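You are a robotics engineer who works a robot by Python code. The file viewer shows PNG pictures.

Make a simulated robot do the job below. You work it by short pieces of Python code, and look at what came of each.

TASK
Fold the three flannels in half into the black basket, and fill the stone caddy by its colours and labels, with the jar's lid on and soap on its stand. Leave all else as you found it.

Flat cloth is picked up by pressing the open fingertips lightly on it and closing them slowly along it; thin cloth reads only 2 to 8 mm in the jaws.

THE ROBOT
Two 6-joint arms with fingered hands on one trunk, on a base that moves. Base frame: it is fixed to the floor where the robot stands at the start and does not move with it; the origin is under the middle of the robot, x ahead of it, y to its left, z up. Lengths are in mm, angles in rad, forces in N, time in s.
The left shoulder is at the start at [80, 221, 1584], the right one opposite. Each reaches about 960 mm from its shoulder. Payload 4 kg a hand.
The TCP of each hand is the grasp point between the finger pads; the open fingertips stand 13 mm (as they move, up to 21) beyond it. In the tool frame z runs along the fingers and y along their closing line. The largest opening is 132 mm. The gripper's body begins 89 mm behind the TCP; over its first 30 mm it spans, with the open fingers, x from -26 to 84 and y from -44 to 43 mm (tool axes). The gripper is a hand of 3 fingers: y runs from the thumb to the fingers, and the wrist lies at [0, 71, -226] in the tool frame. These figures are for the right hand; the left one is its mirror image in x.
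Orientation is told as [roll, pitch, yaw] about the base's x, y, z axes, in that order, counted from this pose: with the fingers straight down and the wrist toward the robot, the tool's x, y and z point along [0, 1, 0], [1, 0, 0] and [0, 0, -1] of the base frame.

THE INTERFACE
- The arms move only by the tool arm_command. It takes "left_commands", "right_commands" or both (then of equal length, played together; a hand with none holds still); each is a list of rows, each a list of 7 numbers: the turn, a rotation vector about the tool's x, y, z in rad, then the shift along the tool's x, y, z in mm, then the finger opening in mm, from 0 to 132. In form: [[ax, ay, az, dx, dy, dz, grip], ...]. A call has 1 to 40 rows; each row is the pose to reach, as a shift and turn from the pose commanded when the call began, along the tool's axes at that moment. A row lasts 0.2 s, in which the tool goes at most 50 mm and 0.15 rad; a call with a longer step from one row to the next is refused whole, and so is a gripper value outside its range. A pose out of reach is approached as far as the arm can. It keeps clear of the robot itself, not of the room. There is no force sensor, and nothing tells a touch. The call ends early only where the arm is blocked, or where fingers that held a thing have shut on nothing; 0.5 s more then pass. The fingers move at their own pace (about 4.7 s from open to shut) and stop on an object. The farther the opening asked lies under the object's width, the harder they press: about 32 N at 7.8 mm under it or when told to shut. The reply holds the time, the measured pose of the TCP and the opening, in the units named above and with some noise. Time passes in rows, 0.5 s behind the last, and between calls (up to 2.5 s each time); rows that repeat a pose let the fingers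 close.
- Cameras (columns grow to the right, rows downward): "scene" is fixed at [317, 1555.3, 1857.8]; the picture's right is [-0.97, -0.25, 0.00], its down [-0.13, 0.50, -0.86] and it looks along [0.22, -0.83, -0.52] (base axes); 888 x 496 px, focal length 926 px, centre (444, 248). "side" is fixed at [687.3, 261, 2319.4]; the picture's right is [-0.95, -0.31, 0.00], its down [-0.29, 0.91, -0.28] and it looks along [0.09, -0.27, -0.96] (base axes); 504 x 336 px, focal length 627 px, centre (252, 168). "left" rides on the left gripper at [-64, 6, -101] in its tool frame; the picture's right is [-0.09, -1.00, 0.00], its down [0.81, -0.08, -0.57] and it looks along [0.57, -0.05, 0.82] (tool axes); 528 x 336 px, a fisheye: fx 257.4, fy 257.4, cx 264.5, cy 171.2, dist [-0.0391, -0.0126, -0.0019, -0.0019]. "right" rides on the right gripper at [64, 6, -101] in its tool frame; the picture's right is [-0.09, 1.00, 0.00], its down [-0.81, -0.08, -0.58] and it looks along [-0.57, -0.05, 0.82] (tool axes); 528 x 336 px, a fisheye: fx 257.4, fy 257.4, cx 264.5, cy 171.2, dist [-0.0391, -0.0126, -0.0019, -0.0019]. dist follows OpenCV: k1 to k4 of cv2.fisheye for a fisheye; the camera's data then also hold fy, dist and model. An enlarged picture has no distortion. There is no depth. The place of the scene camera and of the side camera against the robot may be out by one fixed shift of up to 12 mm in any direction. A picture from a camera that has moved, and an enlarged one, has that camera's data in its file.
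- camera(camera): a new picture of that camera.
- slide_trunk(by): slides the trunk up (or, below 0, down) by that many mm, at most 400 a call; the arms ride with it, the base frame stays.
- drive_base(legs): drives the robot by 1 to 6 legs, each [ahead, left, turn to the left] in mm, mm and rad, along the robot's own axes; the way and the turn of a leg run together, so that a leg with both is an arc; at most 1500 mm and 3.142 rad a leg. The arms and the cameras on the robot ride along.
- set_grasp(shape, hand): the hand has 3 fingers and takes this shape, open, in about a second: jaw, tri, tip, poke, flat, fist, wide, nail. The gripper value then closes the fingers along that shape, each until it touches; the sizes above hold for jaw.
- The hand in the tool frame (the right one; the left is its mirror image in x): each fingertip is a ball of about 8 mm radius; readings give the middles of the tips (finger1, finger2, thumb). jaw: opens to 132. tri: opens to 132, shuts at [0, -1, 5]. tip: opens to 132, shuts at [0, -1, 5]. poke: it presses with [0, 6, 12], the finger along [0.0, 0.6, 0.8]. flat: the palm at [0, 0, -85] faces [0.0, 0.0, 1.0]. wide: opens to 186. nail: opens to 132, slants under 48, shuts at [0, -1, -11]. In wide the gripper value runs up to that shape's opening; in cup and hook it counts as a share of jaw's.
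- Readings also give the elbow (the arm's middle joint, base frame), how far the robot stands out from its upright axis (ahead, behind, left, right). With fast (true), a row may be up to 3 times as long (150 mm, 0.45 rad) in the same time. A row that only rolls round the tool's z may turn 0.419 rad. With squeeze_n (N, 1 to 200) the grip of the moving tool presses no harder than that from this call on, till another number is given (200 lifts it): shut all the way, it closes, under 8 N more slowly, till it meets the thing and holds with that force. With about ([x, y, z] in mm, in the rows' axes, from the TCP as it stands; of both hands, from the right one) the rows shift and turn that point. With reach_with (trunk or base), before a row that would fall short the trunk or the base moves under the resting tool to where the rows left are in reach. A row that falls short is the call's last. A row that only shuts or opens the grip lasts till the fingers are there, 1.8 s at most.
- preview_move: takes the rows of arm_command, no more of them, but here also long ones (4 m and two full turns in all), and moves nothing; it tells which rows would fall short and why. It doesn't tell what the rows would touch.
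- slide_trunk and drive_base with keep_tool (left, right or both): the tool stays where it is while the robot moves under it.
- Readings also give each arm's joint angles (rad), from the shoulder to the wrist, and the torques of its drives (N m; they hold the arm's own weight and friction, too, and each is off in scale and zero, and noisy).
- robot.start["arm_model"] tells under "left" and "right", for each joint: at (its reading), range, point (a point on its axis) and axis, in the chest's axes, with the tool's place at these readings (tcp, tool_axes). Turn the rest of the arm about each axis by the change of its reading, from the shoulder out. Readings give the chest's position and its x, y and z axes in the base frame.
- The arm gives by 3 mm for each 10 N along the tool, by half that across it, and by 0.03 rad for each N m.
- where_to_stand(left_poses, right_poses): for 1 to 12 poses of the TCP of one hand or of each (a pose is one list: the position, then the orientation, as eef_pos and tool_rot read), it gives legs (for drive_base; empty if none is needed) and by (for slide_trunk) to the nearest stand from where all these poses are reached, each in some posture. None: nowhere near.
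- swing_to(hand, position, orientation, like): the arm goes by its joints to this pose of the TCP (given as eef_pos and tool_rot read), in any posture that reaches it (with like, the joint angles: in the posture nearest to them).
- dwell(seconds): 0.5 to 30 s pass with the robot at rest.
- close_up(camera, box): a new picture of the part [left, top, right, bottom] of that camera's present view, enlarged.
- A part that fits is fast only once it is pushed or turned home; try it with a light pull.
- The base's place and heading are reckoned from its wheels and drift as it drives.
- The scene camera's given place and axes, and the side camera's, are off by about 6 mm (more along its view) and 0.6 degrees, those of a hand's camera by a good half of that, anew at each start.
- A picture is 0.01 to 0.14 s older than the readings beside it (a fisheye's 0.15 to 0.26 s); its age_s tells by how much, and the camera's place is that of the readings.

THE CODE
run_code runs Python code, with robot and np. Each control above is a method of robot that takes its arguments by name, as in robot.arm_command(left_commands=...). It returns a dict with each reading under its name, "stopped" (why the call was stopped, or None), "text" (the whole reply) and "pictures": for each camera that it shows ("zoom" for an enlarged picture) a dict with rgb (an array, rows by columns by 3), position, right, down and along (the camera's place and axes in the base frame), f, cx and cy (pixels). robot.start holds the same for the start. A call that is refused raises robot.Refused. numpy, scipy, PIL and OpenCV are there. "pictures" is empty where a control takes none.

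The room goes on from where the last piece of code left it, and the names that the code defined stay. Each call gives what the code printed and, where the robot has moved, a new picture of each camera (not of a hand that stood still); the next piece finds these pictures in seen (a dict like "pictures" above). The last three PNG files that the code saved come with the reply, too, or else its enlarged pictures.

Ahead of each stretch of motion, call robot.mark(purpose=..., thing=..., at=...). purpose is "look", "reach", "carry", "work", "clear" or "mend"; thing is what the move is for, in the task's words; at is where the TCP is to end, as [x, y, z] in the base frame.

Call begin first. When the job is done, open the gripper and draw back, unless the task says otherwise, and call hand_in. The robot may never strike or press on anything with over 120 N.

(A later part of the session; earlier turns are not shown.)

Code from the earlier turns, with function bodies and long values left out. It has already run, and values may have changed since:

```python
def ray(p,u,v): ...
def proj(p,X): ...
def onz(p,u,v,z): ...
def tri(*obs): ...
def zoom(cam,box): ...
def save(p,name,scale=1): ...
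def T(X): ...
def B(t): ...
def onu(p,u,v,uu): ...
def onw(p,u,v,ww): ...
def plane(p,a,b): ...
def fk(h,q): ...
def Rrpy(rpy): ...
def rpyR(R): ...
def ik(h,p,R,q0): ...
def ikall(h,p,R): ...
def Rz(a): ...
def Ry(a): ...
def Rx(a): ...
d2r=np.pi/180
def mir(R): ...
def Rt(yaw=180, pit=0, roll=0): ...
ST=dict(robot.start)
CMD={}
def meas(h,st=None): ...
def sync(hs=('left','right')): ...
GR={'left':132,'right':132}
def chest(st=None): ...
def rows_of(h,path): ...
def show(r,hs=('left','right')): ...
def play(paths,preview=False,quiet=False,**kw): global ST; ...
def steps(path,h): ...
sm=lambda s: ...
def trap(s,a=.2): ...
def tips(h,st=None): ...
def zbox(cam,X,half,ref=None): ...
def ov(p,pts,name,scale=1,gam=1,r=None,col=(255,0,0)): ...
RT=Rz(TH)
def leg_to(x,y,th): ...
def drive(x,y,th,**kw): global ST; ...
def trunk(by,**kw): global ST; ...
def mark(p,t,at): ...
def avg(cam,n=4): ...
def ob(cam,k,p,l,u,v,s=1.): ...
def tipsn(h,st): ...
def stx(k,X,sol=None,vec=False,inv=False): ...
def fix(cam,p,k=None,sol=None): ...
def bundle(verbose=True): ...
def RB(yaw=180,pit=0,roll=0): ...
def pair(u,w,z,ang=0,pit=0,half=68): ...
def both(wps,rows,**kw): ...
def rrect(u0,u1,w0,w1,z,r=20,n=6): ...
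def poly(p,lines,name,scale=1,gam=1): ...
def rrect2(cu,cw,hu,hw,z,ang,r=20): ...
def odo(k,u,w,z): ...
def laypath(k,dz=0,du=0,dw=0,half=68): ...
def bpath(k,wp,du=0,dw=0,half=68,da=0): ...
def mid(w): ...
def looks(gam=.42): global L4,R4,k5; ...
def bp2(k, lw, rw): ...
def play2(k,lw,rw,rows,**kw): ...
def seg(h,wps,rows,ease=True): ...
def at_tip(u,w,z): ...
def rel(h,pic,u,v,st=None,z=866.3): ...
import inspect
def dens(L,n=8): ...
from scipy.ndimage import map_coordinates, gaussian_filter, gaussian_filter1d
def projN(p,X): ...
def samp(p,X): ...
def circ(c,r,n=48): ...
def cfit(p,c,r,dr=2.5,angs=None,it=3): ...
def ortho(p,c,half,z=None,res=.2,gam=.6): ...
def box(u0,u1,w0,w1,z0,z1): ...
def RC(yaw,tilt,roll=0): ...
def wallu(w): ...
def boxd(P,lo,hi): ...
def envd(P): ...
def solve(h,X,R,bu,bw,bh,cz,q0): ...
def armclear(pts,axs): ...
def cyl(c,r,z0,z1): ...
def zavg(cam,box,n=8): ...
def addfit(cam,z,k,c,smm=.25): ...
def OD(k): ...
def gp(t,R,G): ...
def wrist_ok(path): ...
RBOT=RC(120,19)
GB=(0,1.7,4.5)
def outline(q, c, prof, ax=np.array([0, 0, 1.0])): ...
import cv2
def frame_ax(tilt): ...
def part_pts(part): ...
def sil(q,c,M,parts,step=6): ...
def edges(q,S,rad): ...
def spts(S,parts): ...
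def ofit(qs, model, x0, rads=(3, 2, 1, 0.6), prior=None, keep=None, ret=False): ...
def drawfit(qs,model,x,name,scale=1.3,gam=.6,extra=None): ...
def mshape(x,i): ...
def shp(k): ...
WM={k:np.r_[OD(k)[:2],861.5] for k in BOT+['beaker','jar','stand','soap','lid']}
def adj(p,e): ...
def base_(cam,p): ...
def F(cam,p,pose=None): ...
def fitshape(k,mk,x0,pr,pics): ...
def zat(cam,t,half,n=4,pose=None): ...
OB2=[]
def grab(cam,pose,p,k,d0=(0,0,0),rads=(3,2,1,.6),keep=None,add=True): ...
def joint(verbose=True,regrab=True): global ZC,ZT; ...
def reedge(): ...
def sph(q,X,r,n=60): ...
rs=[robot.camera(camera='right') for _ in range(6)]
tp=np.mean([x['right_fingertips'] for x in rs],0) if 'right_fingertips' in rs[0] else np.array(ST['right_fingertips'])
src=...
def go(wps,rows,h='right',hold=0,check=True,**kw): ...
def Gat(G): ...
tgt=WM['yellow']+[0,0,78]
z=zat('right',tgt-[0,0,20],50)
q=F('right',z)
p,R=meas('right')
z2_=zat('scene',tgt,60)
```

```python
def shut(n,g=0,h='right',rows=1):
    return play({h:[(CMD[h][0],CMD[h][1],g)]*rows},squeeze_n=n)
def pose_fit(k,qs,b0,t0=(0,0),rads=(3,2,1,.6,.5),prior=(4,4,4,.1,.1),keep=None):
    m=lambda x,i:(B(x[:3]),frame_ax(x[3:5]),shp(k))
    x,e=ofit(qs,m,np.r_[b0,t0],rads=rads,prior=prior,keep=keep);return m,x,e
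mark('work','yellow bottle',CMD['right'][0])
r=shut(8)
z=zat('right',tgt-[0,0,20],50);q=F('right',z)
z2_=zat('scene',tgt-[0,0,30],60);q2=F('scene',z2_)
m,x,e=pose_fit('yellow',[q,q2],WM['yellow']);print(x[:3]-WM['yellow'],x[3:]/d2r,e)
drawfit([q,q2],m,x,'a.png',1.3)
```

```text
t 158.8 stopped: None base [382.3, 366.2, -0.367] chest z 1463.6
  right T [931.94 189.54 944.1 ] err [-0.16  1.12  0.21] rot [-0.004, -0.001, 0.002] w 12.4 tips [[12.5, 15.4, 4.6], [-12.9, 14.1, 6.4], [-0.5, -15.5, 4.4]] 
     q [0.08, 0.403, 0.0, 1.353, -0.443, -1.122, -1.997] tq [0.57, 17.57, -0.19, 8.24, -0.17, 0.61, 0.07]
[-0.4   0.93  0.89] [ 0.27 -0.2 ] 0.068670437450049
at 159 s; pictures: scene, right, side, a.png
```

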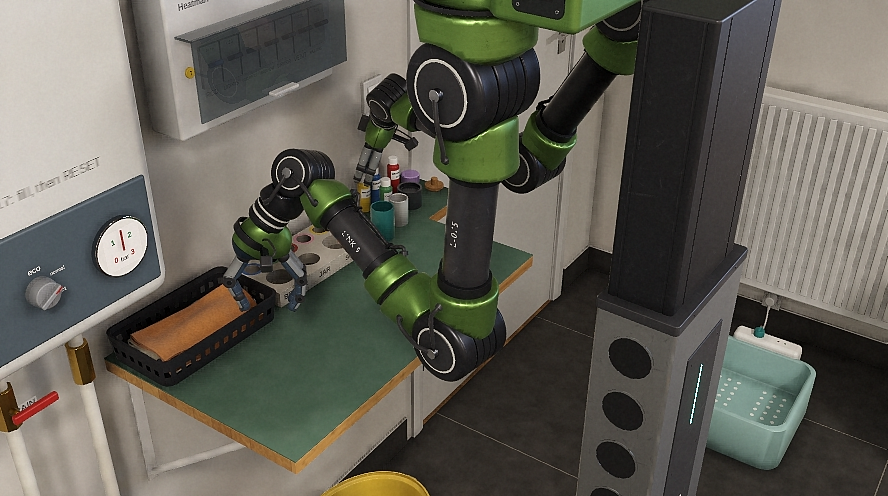

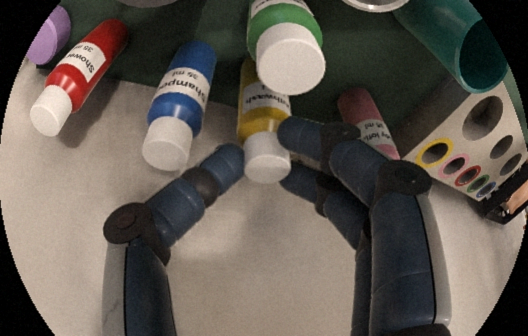

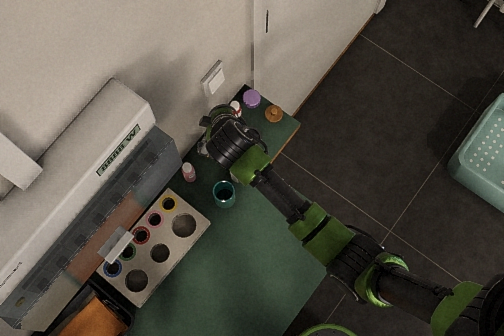

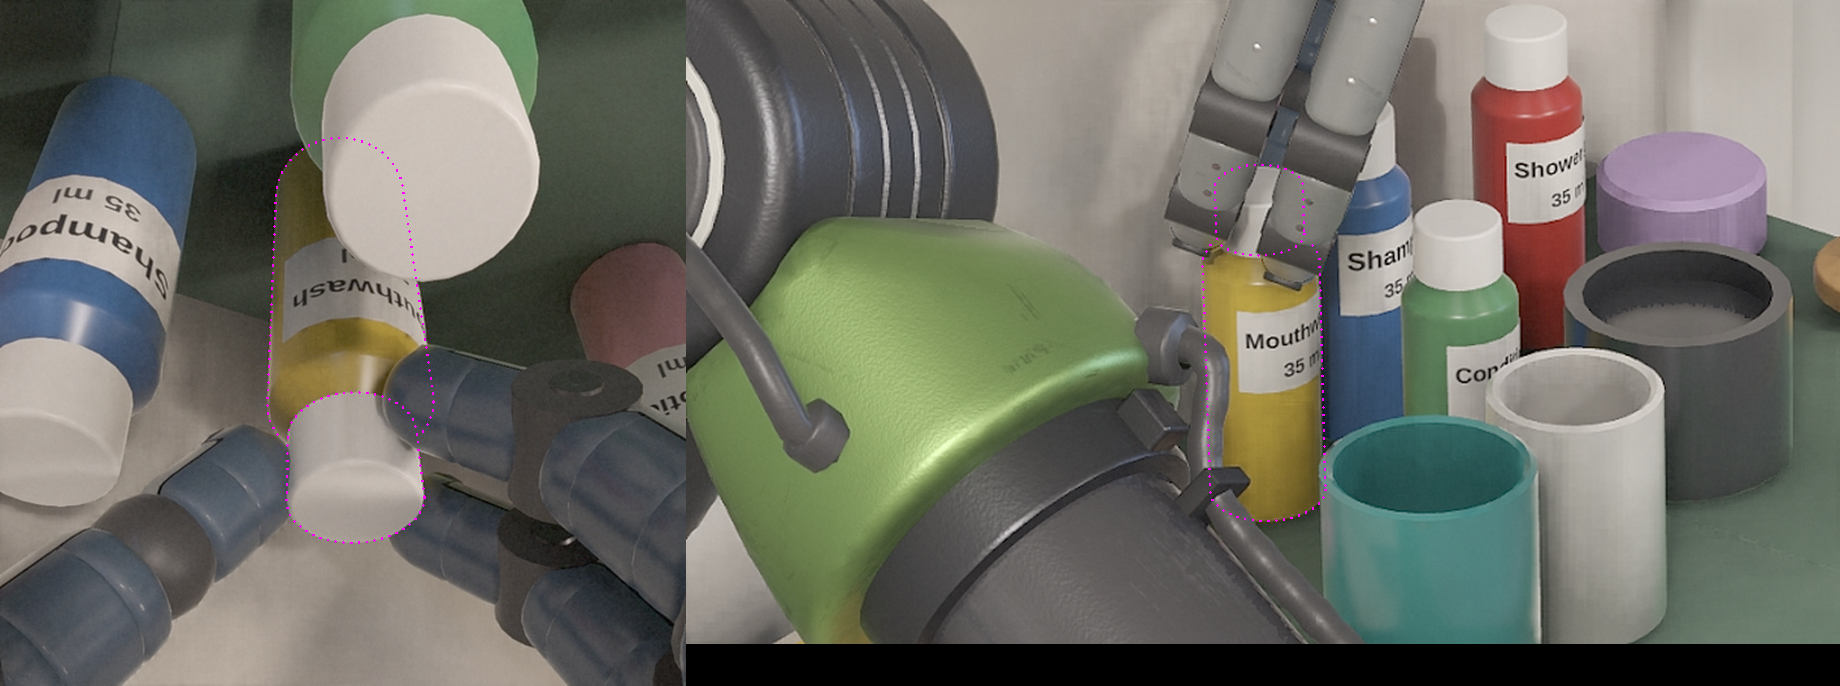

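```python
def held(x):  # bottom point and axis in the tool frame from a fit in the odometry frame
    p,R=meas('right');return R.T@(B(x[:3])-p),R.T@frame_ax(x[3:5])[:,2]
HB,HA=held(x);print(HB,HA)
b=WM['yellow']
mark('carry','yellow bottle',gp(WM['hy']+[0,0,5],RBOT,HB))
r=go([(gp(b+[0,2,18],RBOT,HB),RBOT,0),(gp(b+[-14,22,44],RBOT,HB),RBOT,0)],[2,3])
def look_held(k,half=50,extra=()):
    p,R=meas('right');b=T(p+R@HB);a=RT.T@R@HA;t0=np.array([-a[1],a[0]]);H=shp(k)[0][0][1]
    z=zat('right',b+a*H*.6,half);qs=[F('right',z)]
    for cam in extra: qs.append(F(cam,zat(cam,b+a*H*.5,half+10)))
    m,x,e=pose_fit(k,qs,b,t0);print('moved',(x[:3]-b).round(2),'tilt',(x[3:]/d2r).round(2),'res',round(e,3));return qs,m,x
qs,m,x=look_held('yellow');drawfit(qs,m,x,'a.png',2)
```

```text
[25.49  1.98 77.5 ] [-0.32 -0.01 -0.95]
clear,margin (np.float64(51.8), np.float64(0.75))
t 160.2 stopped: None base [382.3, 366.2, -0.367] chest z 1463.6
  right T [918.72 211.25 987.3 ] err [0.19 0.91 0.09] rot [-0.004, -0.001, 0.002] w 12.4 tips [[12.5, 15.4, 4.6], [-12.9, 14.1, 6.4], [-0.5, -15.5, 4.4]] 
     q [0.04, 0.379, 0.0, 1.515, -0.445, -1.264, -2.021] tq [-0.29, 16.75, -0.37, 7.55, -0.19, 0.55, 0.14]
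moved [ 0.12 -0.47  0.48] tilt [-0.04 -0.61] res 0.02
at 160 s; pictures: scene, right, side, a.png
```

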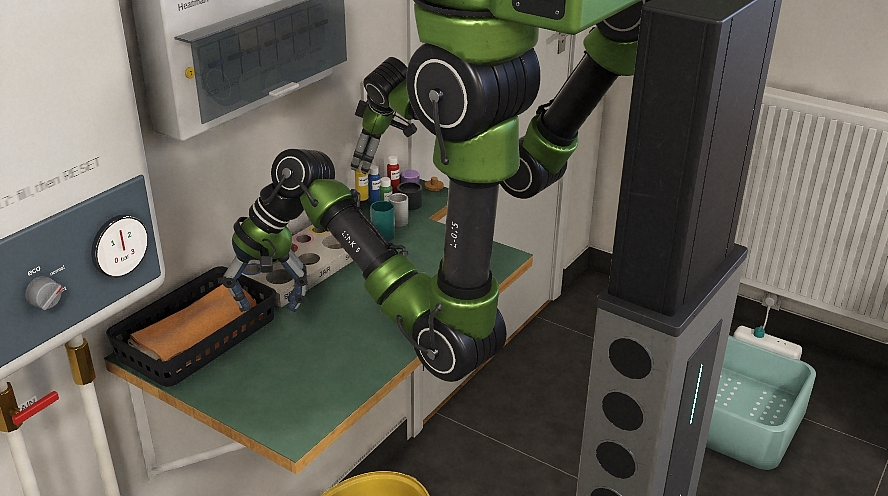

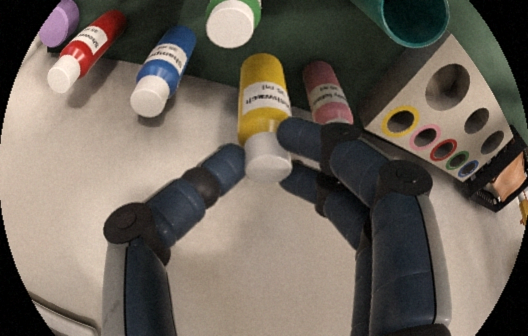

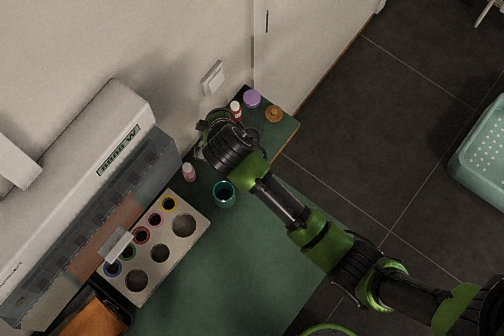

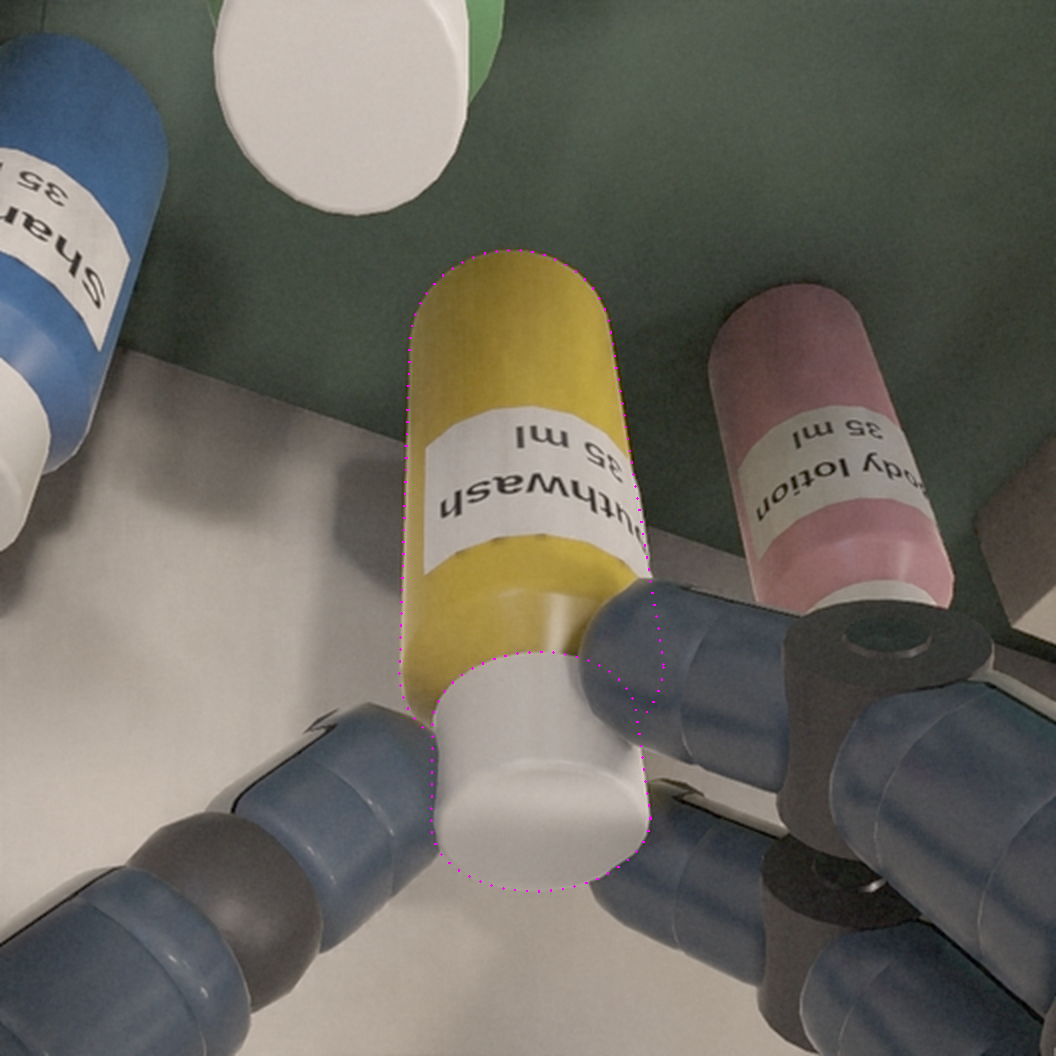

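```python
HB,HA=held(x);hy=WM['hy']
r=go([(gp([883,260,906],RBOT,HB),RBOT,0),(gp([891,312,904],RBOT,HB),RBOT,0),(gp(hy+[0,-.5,4],RBOT,HB),RBOT,0)],[3,2,4])
def align(k,hk,half=36,show=True):
    p,R=meas('right');b=T(p+R@HB);a=RT.T@R@HA;t0=np.array([-a[1],a[0]]);H=shp(k)[0][0][1]
    zf=zat('right',b+a*H*.55,max(50,H*.5+15),5);zn=zat('right',b+[0,0,0],half,6);qf,qn=F('right',zf),F('right',zn)
    m,x,e=pose_fit(k,[qf,qn],b,t0,rads=(2,1,.6,.5))
    hull=cv2.convexHull(projN(qn,B(x[:3])+np.concatenate([part_pts(pp) for pp in shp(k)])@frame_ax(x[3:5]).T).astype(np.float32))
    keep=lambda i,s,P: cv2.pointPolygonTest(hull,(float(s[5][0]),float(s[5][1])),True)<-8
    mh=lambda y,i:(B(y),RT,shp(hk))
    y,eh=ofit([qn],mh,WM[hk],rads=(2.2,1,.6,.5),prior=[4,4,.6],keep=keep)
    print('thing moved in hand',(x[:3]-b).round(2),'tilt',(x[3:]/d2r).round(2),'res',round(e,3),'| hole vs model',(y-WM[hk]).round(2),round(eh,3),'| bottom - hole',(x[:3]-y).round(2))
    if show:
        drawfit([qn],m,x,'a.png',2,.7,extra=[[circ(B(y),shp(hk)[0][0][0],90),circ(B(y),15,60)] if hk in('hy','hp','hr','hg','hb') else [circ(B(y),shp(hk)[0][0][0],90)]])
    return x,y
x,y=align('yellow','hy')
zl=zat('left',hy+[0,0,20],45,6);ql=F('left',zl,1)
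drawfit([ql],lambda x,i:(B(x[:3]),frame_ax(x[3:5]),shp('yellow')),x,'b.png',2,.6,extra=[[circ(B(y),21.25,90)]])
```

```text
clear,margin (np.float64(19.4), np.float64(0.64))
t 163.0 stopped: None base [382.3, 366.2, -0.367] chest z 1463.6
  right T [915.3  352.43 978.3 ] err [0.27 1.42 0.47] rot [-0.004, -0.001, 0.002] w 12.4 tips [[12.5, 15.4, 4.6], [-12.9, 14.1, 6.4], [-0.5, -15.5, 4.4]] 
     q [-0.232, 0.401, 0.0, 1.456, -0.59, -1.361, -1.768] tq [0.81, 17.24, -0.51, 7.6, -0.28, 0.63, 0.04]
thing moved in hand [ 0.13  0.14 -0.11] tilt [-0.12 -0.5 ] res 0.024 | hole vs model [-0.92  1.24  1.38] 0.065 | bottom - hole [ 1.5  -0.44  2.97]
at 163 s; pictures: scene, right, side, a.png, b.png
```

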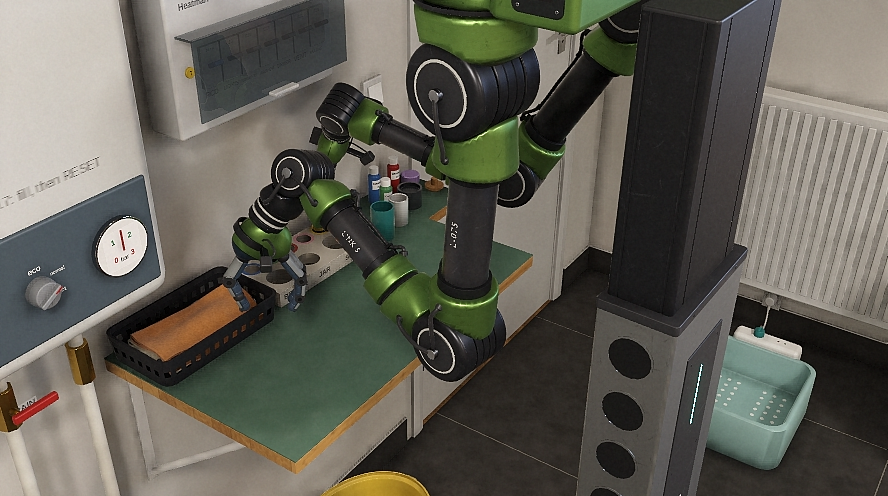

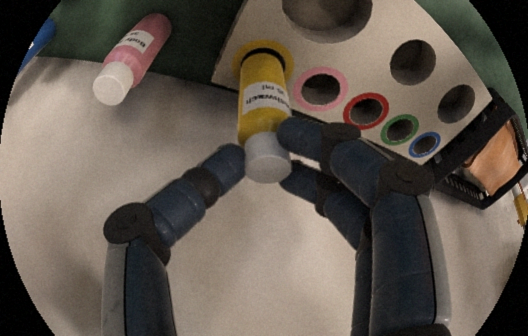

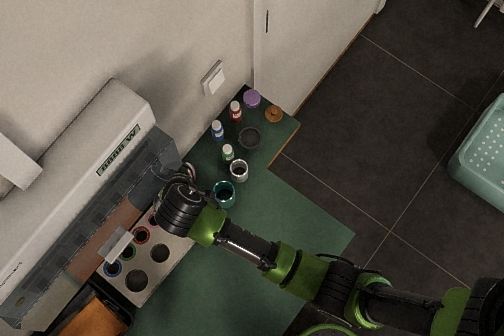

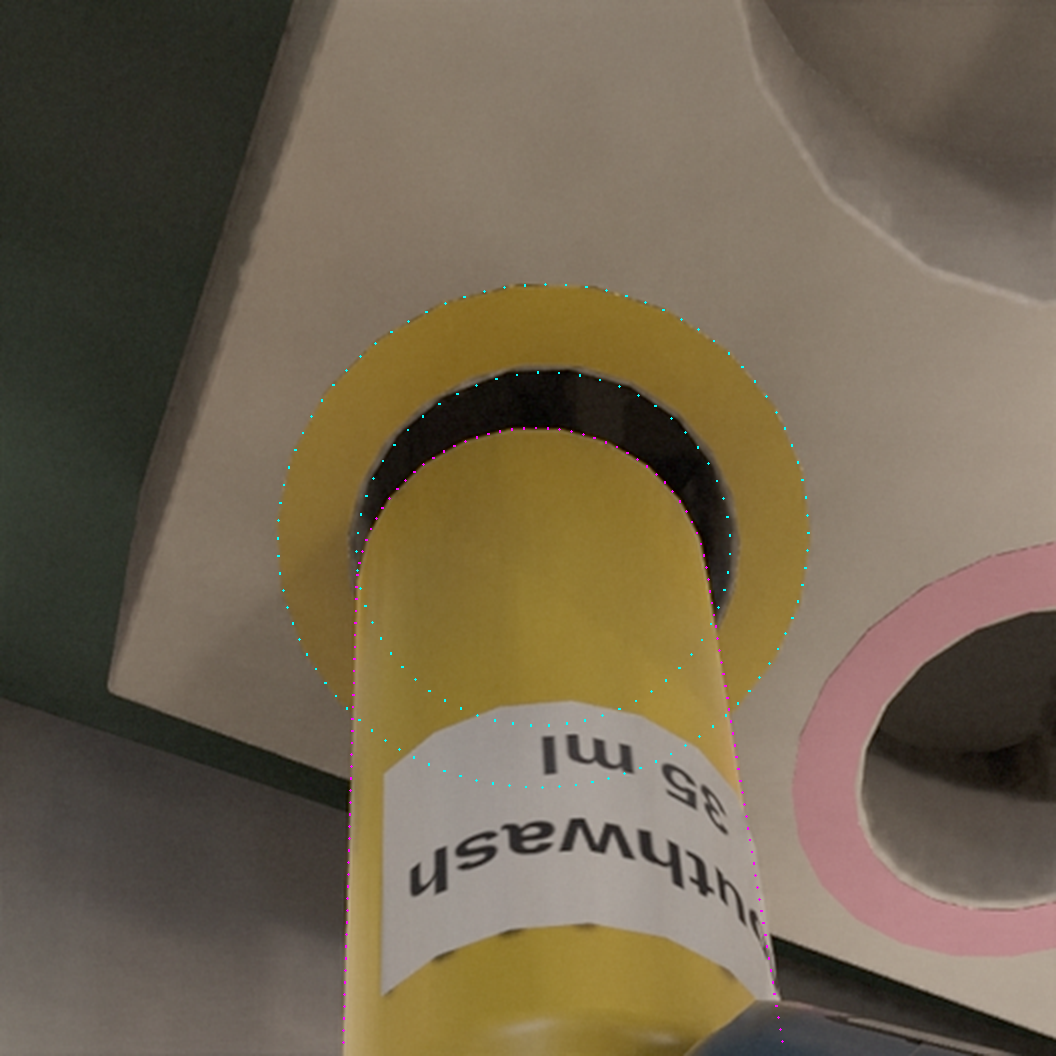

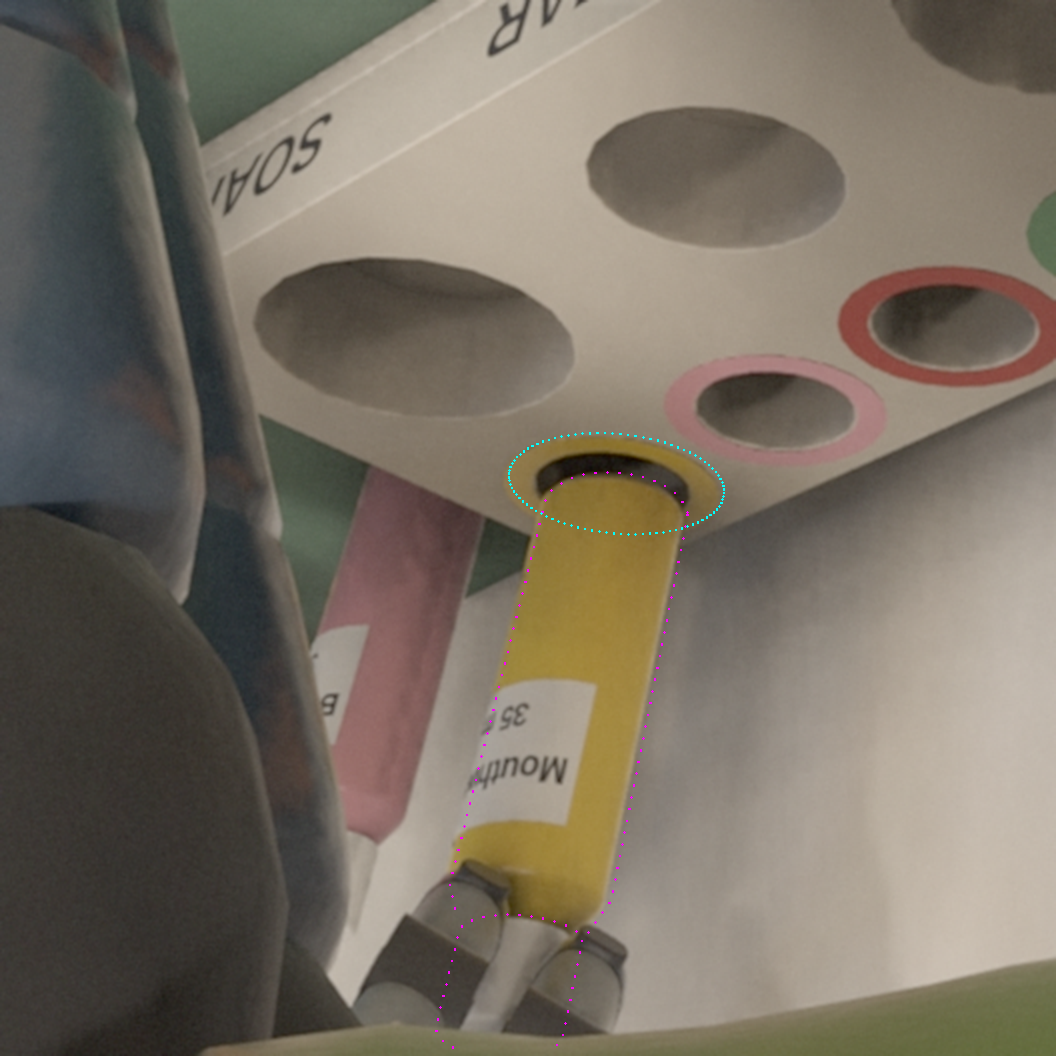

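```python
LOFF=np.zeros(2)
def align(k,hk,half=36,show=True,hshape=None,hc=None,second='left',d0=None):
    global LOFF
    p,R=meas('right');b=T(p+R@HB);a=RT.T@R@HA;t0=np.array([-a[1],a[0]]);H=shp(k)[0][0][1]
    hs=hshape or shp(hk);hc=WM[hk] if hc is None else np.array(hc,float)
    zf=zat('right',b+a*H*.55,max(50,H*.5+15),5);zn=zat('right',b,half,6);zl=zat(second,b+[0,0,H*.25],half+8,6,pose=1)
    qf,qn,ql=F('right',zf),F('right',zn),F(second,zl,1)
    m,x,e=pose_fit(k,[qf,qn],b,t0,rads=(2.5,1.5,1,.6,.5))
    def keeper(q,c,M):
        hull=[cv2.convexHull(projN(q,c+part_pts(pp)@M.T).astype(np.float32)) for pp in shp(k)]
        return lambda s: all(cv2.pointPolygonTest(h,(float(s[5][0]),float(s[5][1])),True)<-6 for h in hull)
    kn=keeper(qn,B(x[:3]),frame_ax(x[3:5]))
    y,eh=ofit([qn],lambda y,i:(B(y),RT,hs),hc+(HOFF if d0 is None else d0),rads=(2.2,1,.6,.5),prior=[4,4,.6],keep=lambda i,s,P:kn(s))
    off=lambda o:B(np.zeros(3))+ql['right']*o[0]+ql['down']*o[1]
    o,eo=ofit([ql],lambda o,i:(B(x[:3])+off(o),frame_ax(x[3:5]),shp(k)),LOFF,rads=(2.5,1.5,1),prior=[3,3],keep=lambda i,s,P:P[2]<H*.6)
    kl=keeper(ql,B(x[:3])+off(o),frame_ax(x[3:5]))
    def mj(v,i):
        d=off(v[8:10]) if i in(2,4) else 0
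        return (B(v[:3])+d,frame_ax(v[3:5]),shp(k)) if i<3 else (B(v[5:8])+d,RT,hs)
    kp=lambda i,s,P: True if i<2 else P[2]<H*.6 if i==2 else kn(s) if i==3 else kl(s)
    v,ej=ofit([qf,qn,ql,qn,ql],mj,np.r_[x,y,o],rads=(1.5,1,.6,.5),prior=[2,2,2,.05,.05,2,2,2,3,3],keep=kp)
    print('moved in hand',(v[:3]-b).round(2),'tilt',(v[3:5]/d2r).round(2),'| hole vs model',(v[5:8]-hc).round(2),'loff',v[8:].round(2),'res',round(ej,3))
    print('one view',(x[:3]-y).round(2),' two views: bottom - hole',(v[:3]-v[5:8]).round(2))
    LOFF=v[8:].copy()
    if show:
        hr_=hs[0][0][0]
        drawfit([qn,ql],lambda v,i:mj(v,i+1),v,'a.png',1.4,.65,extra=[[circ(B(v[5:8]),hr_,90)],[circ(B(v[5:8])+off(v[8:]),hr_,90)]])
    return v[:5],v[5:8]
HOFF=np.array([-.9,1.2,1.2])
x,y=align('yellow','hy')
x,y=align('yellow','hy')
```

```text
moved in hand [ 0.13  0.14 -0.1 ] tilt [-0.1  -0.52] | hole vs model [-0.99  1.19  1.59] loff [-0.82  0.37] res 0.063
one view [ 1.51 -0.44  2.93]  two views: bottom - hole [ 1.57 -0.39  2.77]
moved in hand [ 0.14  0.15 -0.12] tilt [-0.11 -0.51] | hole vs model [-0.98  1.2   1.58] loff [-0.86  0.38] res 0.062
one view [ 1.49 -0.44  2.99]  two views: bottom - hole [ 1.58 -0.39  2.76]
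at 163 s; pictures: a.png
```

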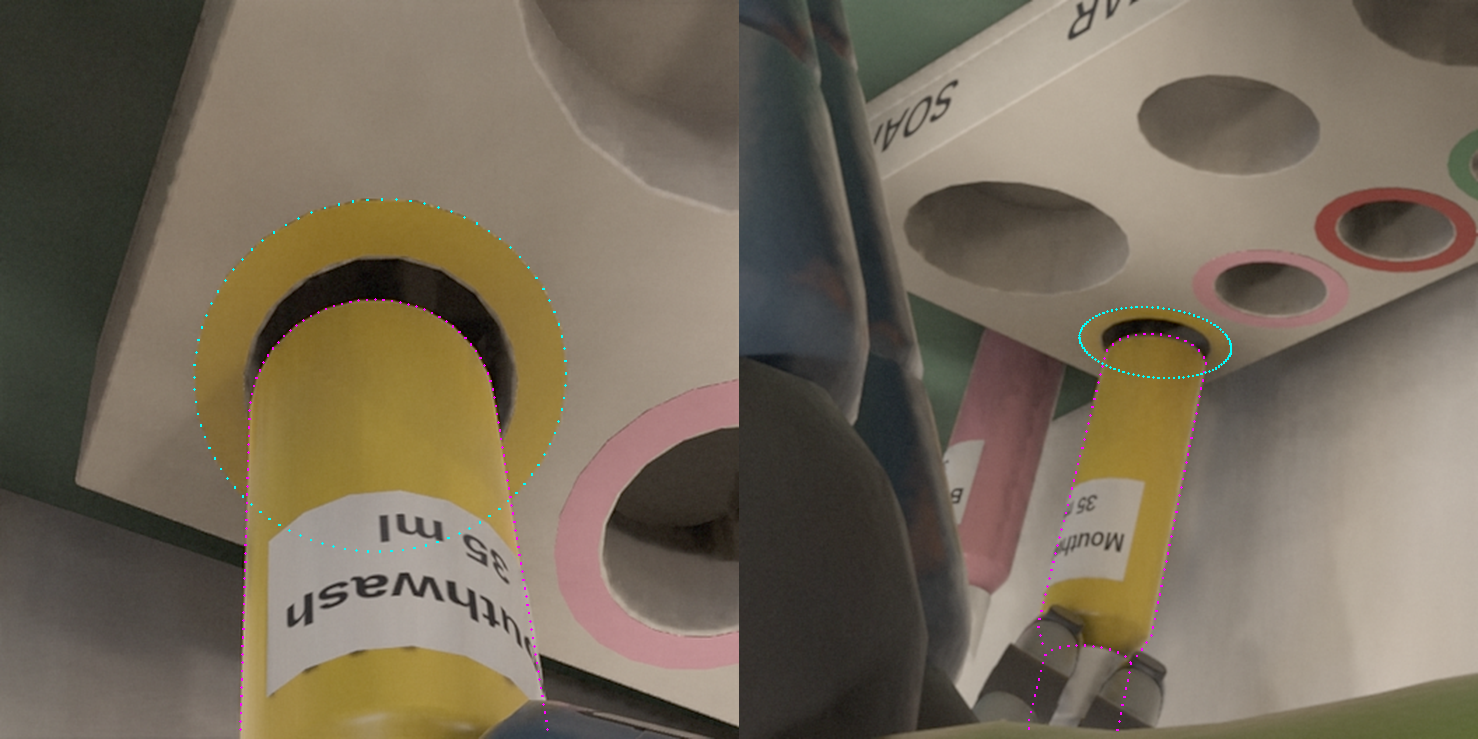

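```python
o=[o for o in OB2 if o[:2]==('right',0) and o[3]=='hsoap'][0];q=F('right',o[2],0)
dd=np.arange(20,32,.1);a_=np.arange(-35,36,3)*d2r
pr_=[np.log(samp(q,np.array([B(WM['hsoap']+[29*np.cos(t),29*np.sin(t),-d]) for t in a_])).mean()) for d in dd]
print('floor seam at depth',dd[np.argmin(gaussian_filter1d(np.array(pr_),2)-gaussian_filter1d(np.array(pr_),15))])
def shift(d,h='right'): return CMD[h][0]+B(d)
d=y-x[:3];print(d)
r=go([(shift([d[0],d[1],-1]),RBOT,0),(shift([d[0],d[1],d[2]-6]),RBOT,0)],[1,2])
HB,HA=held(x) if False else (HB,HA)
qs,m,x2=look_held('yellow');drawfit(qs,m,x2,'a.png',2,extra=[[circ(B(y),21.25,90)]])
```

```text
floor seam at depth 23.800000000000054
[-1.58  0.39 -2.76]
clear,margin (np.float64(21.3), np.float64(0.65))
t 164.0 stopped: None base [382.3, 366.2, -0.367] chest z 1463.6
  right T [913.93 352.66 969.8 ] err [0.48 1.26 0.73] rot [-0.004, -0.001, 0.002] w 12.4 tips [[12.5, 15.4, 4.6], [-12.9, 14.1, 6.4], [-0.5, -15.5, 4.4]] 
     q [-0.234, 0.393, 0.0, 1.442, -0.593, -1.344, -1.754] tq [0.17, 16.32, -0.26, 7.21, -0.46, 0.63, 0.11]
moved [ 0.36  0.12 -0.32] tilt [-0.07 -0.55] res 0.07
at 164 s; pictures: scene, right, side, a.png
```

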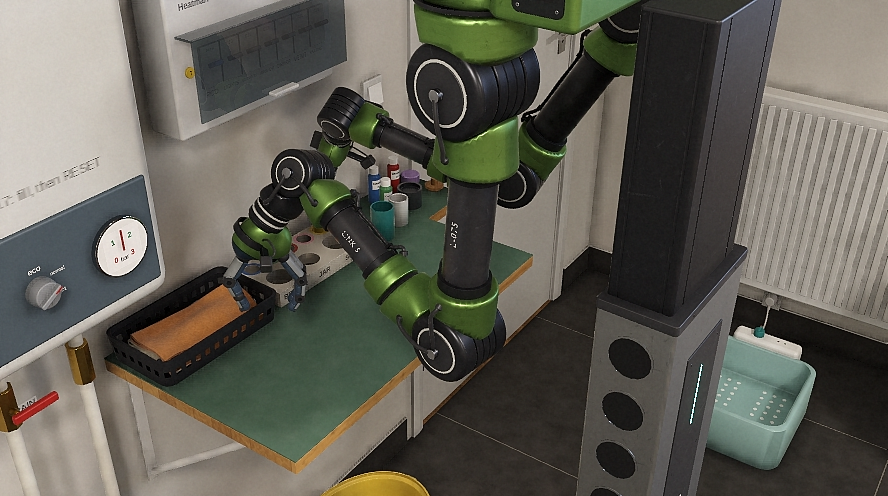

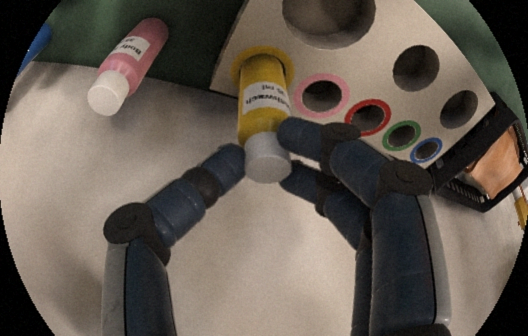

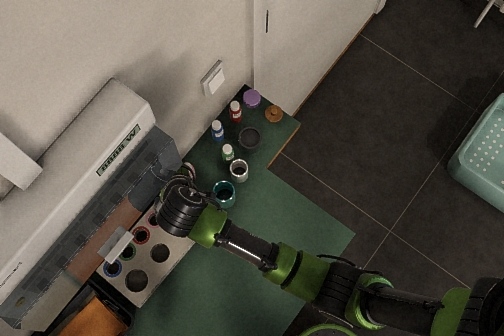

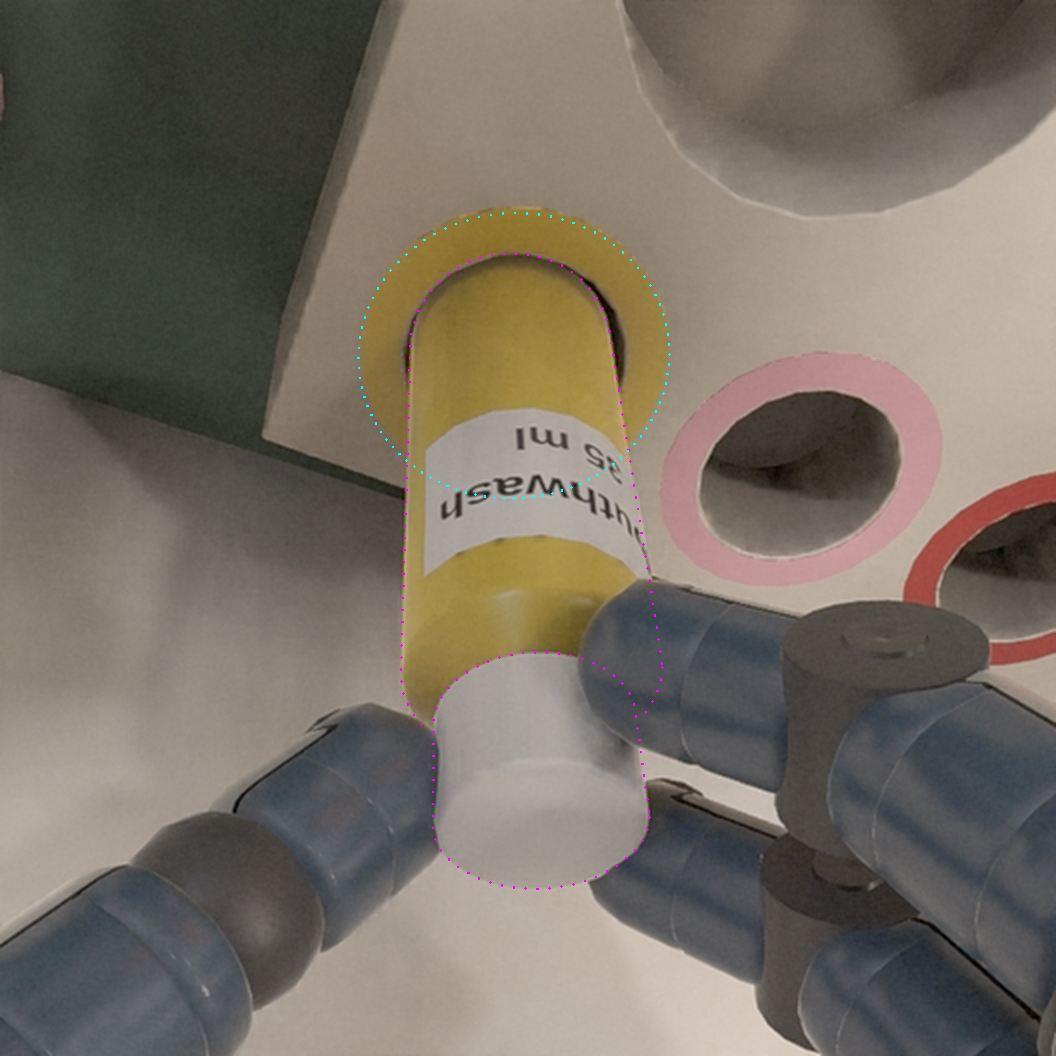

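```python
mark('carry','yellow bottle',shift([0,0,-19]))
r=go([(shift([-.2,.1,-19]),RBOT,0)],[3])
p,R=meas('right');print('bottom - hole',T(p+R@HB)-y)
z=zat('right',T(p)-[0,0,30],50);qq=F('right',z)
m,x2,e=pose_fit('yellow',[qq],T(p+R@HB),keep=lambda i,s,P:P[2]>30);print(x2[:3]-T(p+R@HB),x2[3:]/d2r,e);drawfit([qq],m,x2,'a.png',1.6)
```

```text
clear,margin (np.float64(27.9), np.float64(0.68))
t 165.0 stopped: None base [382.3, 366.2, -0.367] chest z 1463.6
  right T [913.65 352.55 951.9 ] err [0.4  1.05 1.83] rot [-0.004, -0.002, 0.002] w 12.4 tips [[12.5, 15.4, 4.6], [-12.9, 14.1, 6.4], [-0.5, -15.5, 4.4]] 
     q [-0.234, 0.386, 0.0, 1.4, -0.6, -1.302, -1.726] tq [0.29, 15.6, 0.12, 6.24, -0.3, 0.41, 0.06]
bottom - hole [ -0.14  -0.38 -23.52]
[-0.77 -0.38 -0.5 ] [-0.52  0.2 ] 0.07671289454960487
at 165 s; pictures: scene, right, side, a.png
```

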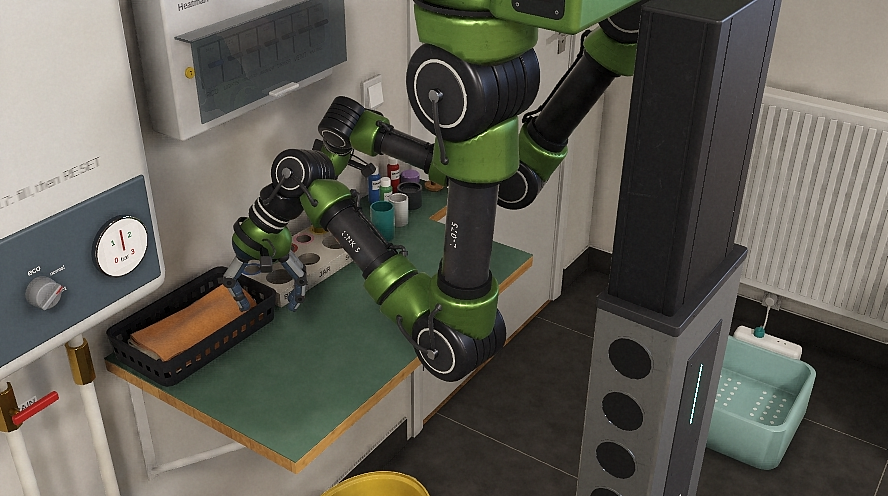

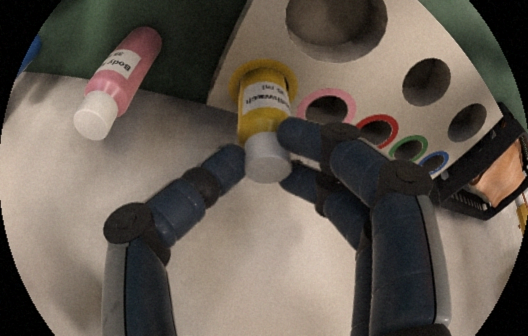

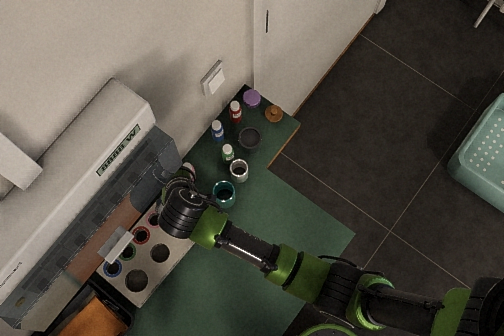

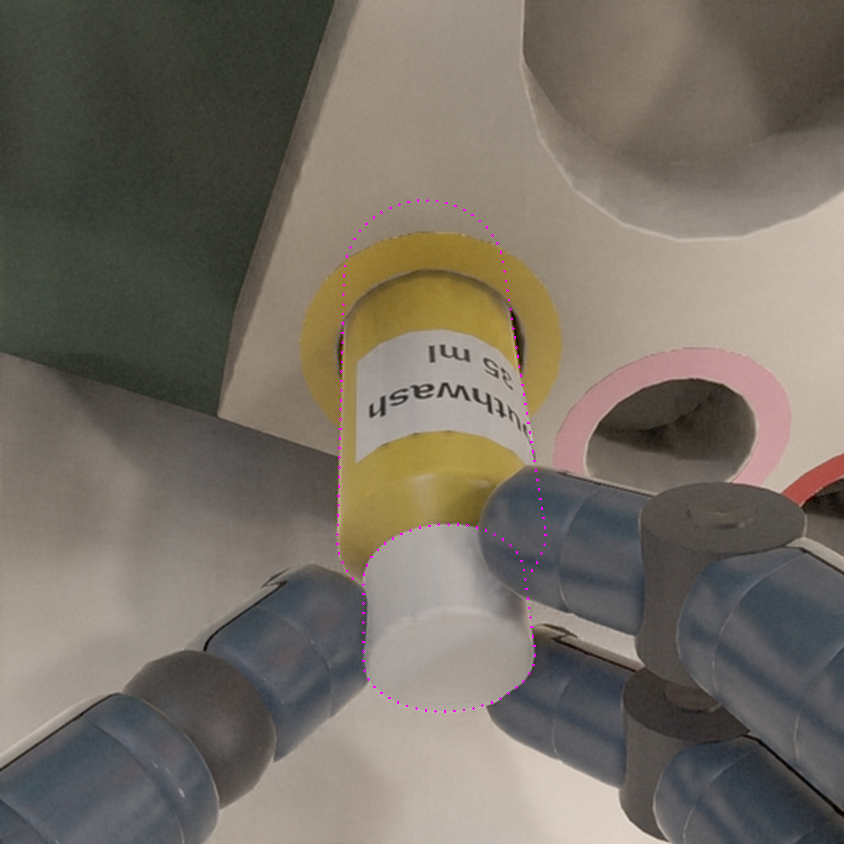

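```python
def let_go(thing,g=25,up=26,side=(0,0),R=None):
    p,R0=CMD['right'];R=R0 if R is None else R
    mark('clear',thing,shift([side[0],side[1],up]))
    pa=[(p,R0,g)]+[(p+B([0,0,up*.3]),R0,g),(p+B([side[0]*.3,side[1]*.3,up*.75]),R0,g),(p+B([side[0],side[1],up]),R0,g)]
    return play({'right':pa},quiet=True)
def at_thing(k,G,zg,extra=()):
    tgt=WM[k]+[0,0,zg];H=shp(k)[0][0][1]
    z=zat('right',WM[k]+[0,0,H*.6],max(50,shp(k)[0][0][0]*2.2));q=F('right',z)
    x,e=ofit([q],lambda x,i:(B(x),RT,shp(k)),WM[k]+[-.5,1,1],rads=(3,2,1,.6,.5),prior=[4,4,1.5])
    print('thing vs model',(x-WM[k]).round(2),'res',round(e,3),'| grasp point - target',(Gat(G)-x-[0,0,zg]).round(2))
    p,R=meas('right');drawfit([q],lambda x,i:(B(x),RT,shp(k)),x,'a.png',1.6,extra=[[sph(q,p+R@t,8,40) for t in np.array(ST['right_fingertips'])]])
    return x
let_go('yellow bottle',side=(0,-4))
tgt=WM['pink']+[-.6,0,78.3]
mark('reach','pink bottle',gp(tgt,RBOT,GB))
r=go([(gp(tgt+[-4,40,40],RBOT,GB),RBOT,25),(gp(tgt+[0,0,22],RBOT,GB),RBOT,25),(gp(tgt,RBOT,GB),RBOT,25)],[2,2,3])
xb=at_thing('pink',GB,78)
```

```text
clear,margin (np.float64(12.6), np.float64(0.66))
t 168.9 stopped: None base [382.3, 366.2, -0.367] chest z 1463.6
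  right T [924.89 265.42 945.2 ] err [0.02 0.5  1.01] rot [-0.002, -0.001, 0.002] w 25.2 tips [[12.1, 19.0, 5.0], [-11.7, 21.7, 4.9], [0.2, -22.4, 4.5]] 
     q [-0.065, 0.38, 0.0, 1.389, -0.522, -1.203, -1.866] tq [0.49, 16.21, -0.42, 7.33, -0.4, 0.64, 0.09]
thing vs model [-1.7   0.27 -1.22] res 0.145 | grasp point - target [1.12 0.22 2.53]
at 169 s; pictures: scene, right, side, a.png
```

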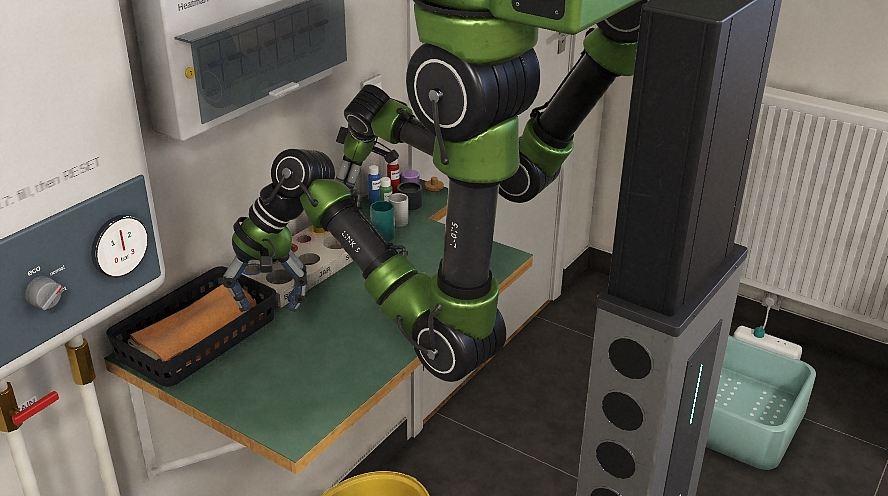

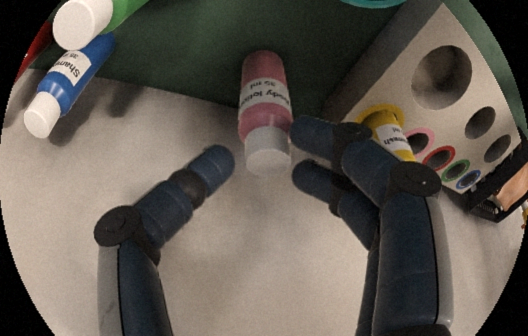

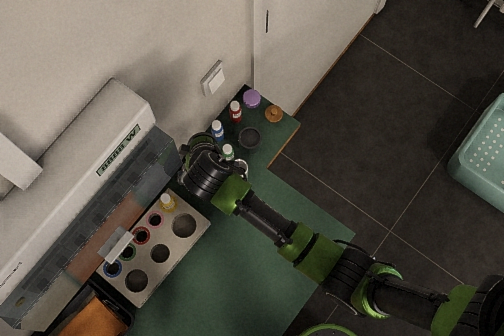

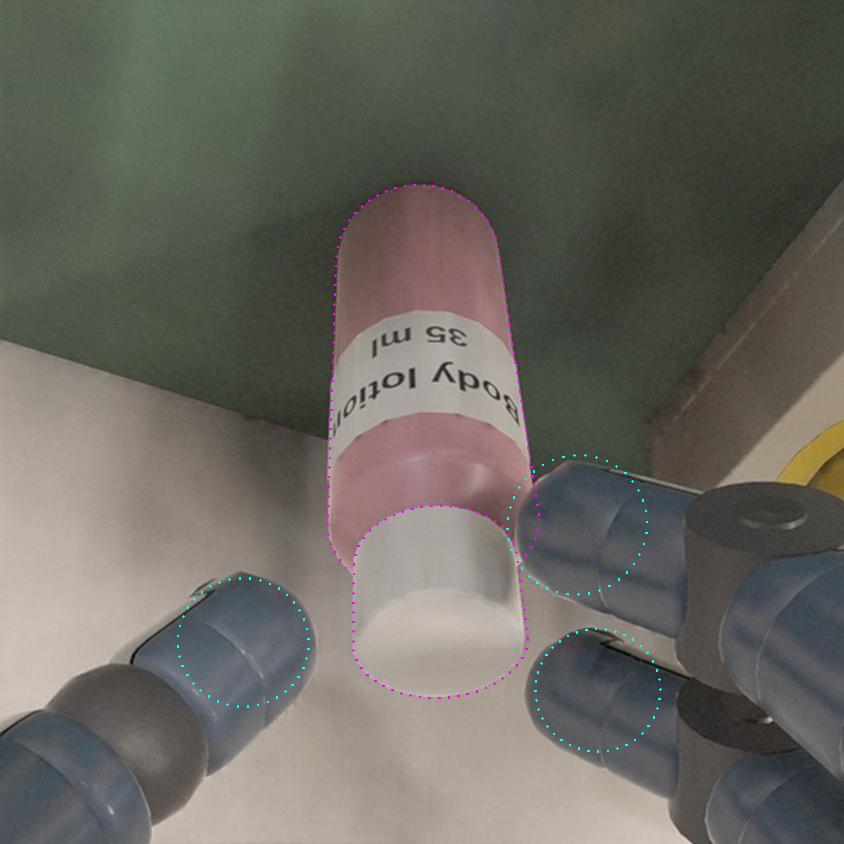

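```python
def pick(k,thing,corr,n=8,wrange=(9,16),gopen=None):
    global HB,HA
    p,R=CMD['right'];p2=p+B(corr);mark('work',thing,p2)
    pa=[(p2,R,GR['right']-3)] if np.linalg.norm(corr)>.7 else []
    r=play({'right':pa+[(p2,R,0)]},squeeze_n=n)
    H=shp(k)[0][0][1];z=zat('right',WM[k]+[0,0,H*.6],max(50,shp(k)[0][0][0]*2.2));q=F('right',z)
    m,x,e=pose_fit(k,[q],WM[k]+[-.7,.7,.3],prior=(4,4,2,.05,.05));print('held: vs model',(x[:3]-WM[k]).round(2),'tilt',(x[3:]/d2r).round(2),round(e,3))
    drawfit([q],m,x,'b.png',1.4);HB,HA=held(x);print('HB',HB)
    assert wrange[0]<r['right_gripper_width']<wrange[1] and np.abs(x[3:]).max()<3*d2r
    return x
xb=pick('pink','pink bottle',[-1,0,-1.8])
b=xb[:3];hh=WM['hp']+[-1,1.2,1.5]
mark('carry','pink bottle',gp(hh+[0,0,3],RBOT,HB))
r=go([(gp(b+[-4,3,22],RBOT,HB),RBOT,0),(gp([888,308,905],RBOT,HB),RBOT,0),(gp([874,360,906],RBOT,HB),RBOT,0),(gp([900,397,903],RBOT,HB),RBOT,0),(gp(hh+[-.3,-1.3,2.6],RBOT,HB),RBOT,0)],[2,3,2,2,2])
HOFF=np.array([-1,1.2,1.5])
x,y=align('pink','hp')
```

```text
t 170.4 stopped: None base [382.3, 366.2, -0.367] chest z 1463.6
  right T [924.24 265.71 943.3 ] err [0.37 0.78 0.91] rot [-0.002, -0.001, 0.002] w 14.8 tips [[11.9, 14.2, 4.2], [-12.2, 14.9, 5.1], [-0.3, -15.4, 4.5]] 
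     q [-0.065, 0.379, 0.0, 1.386, -0.522, -1.199, -1.864] tq [0.63, 17.3, -0.55, 7.04, -0.33, 0.61, 0.1]
held: vs model [-0.43  0.66  1.38] tilt [-0.21 -0.18] 0.062
HB [24.18  1.35 76.58]
clear,margin (np.float64(19.8), np.float64(0.57))
t 173.1 stopped: None base [382.3, 366.2, -0.367] chest z 1463.6
  right T [912.54 399.98 977.7 ] err [0.09 1.02 0.59] rot [-0.004, -0.001, 0.002] w 14.8 tips [[12.9, 13.3, 4.8], [-12.4, 15.5, 5.1], [-0.2, -15.2, 3.1]] 
     q [-0.321, 0.429, 0.0, 1.408, -0.63, -1.396, -1.688] tq [1.19, 18.07, -0.86, 7.17, -0.37, 0.61, 0.14]
moved in hand [ 0.85 -1.96 -0.04] tilt [-2.02 -0.87] | hole vs model [0.1  1.72 1.51] loff [-1.99 -0.14] res 0.066
one view [-1.74 -3.49  3.73]  two views: bottom - hole [-0.28 -3.02  3.14]
at 173 s; pictures: scene, right, side, b.png, a.png
```

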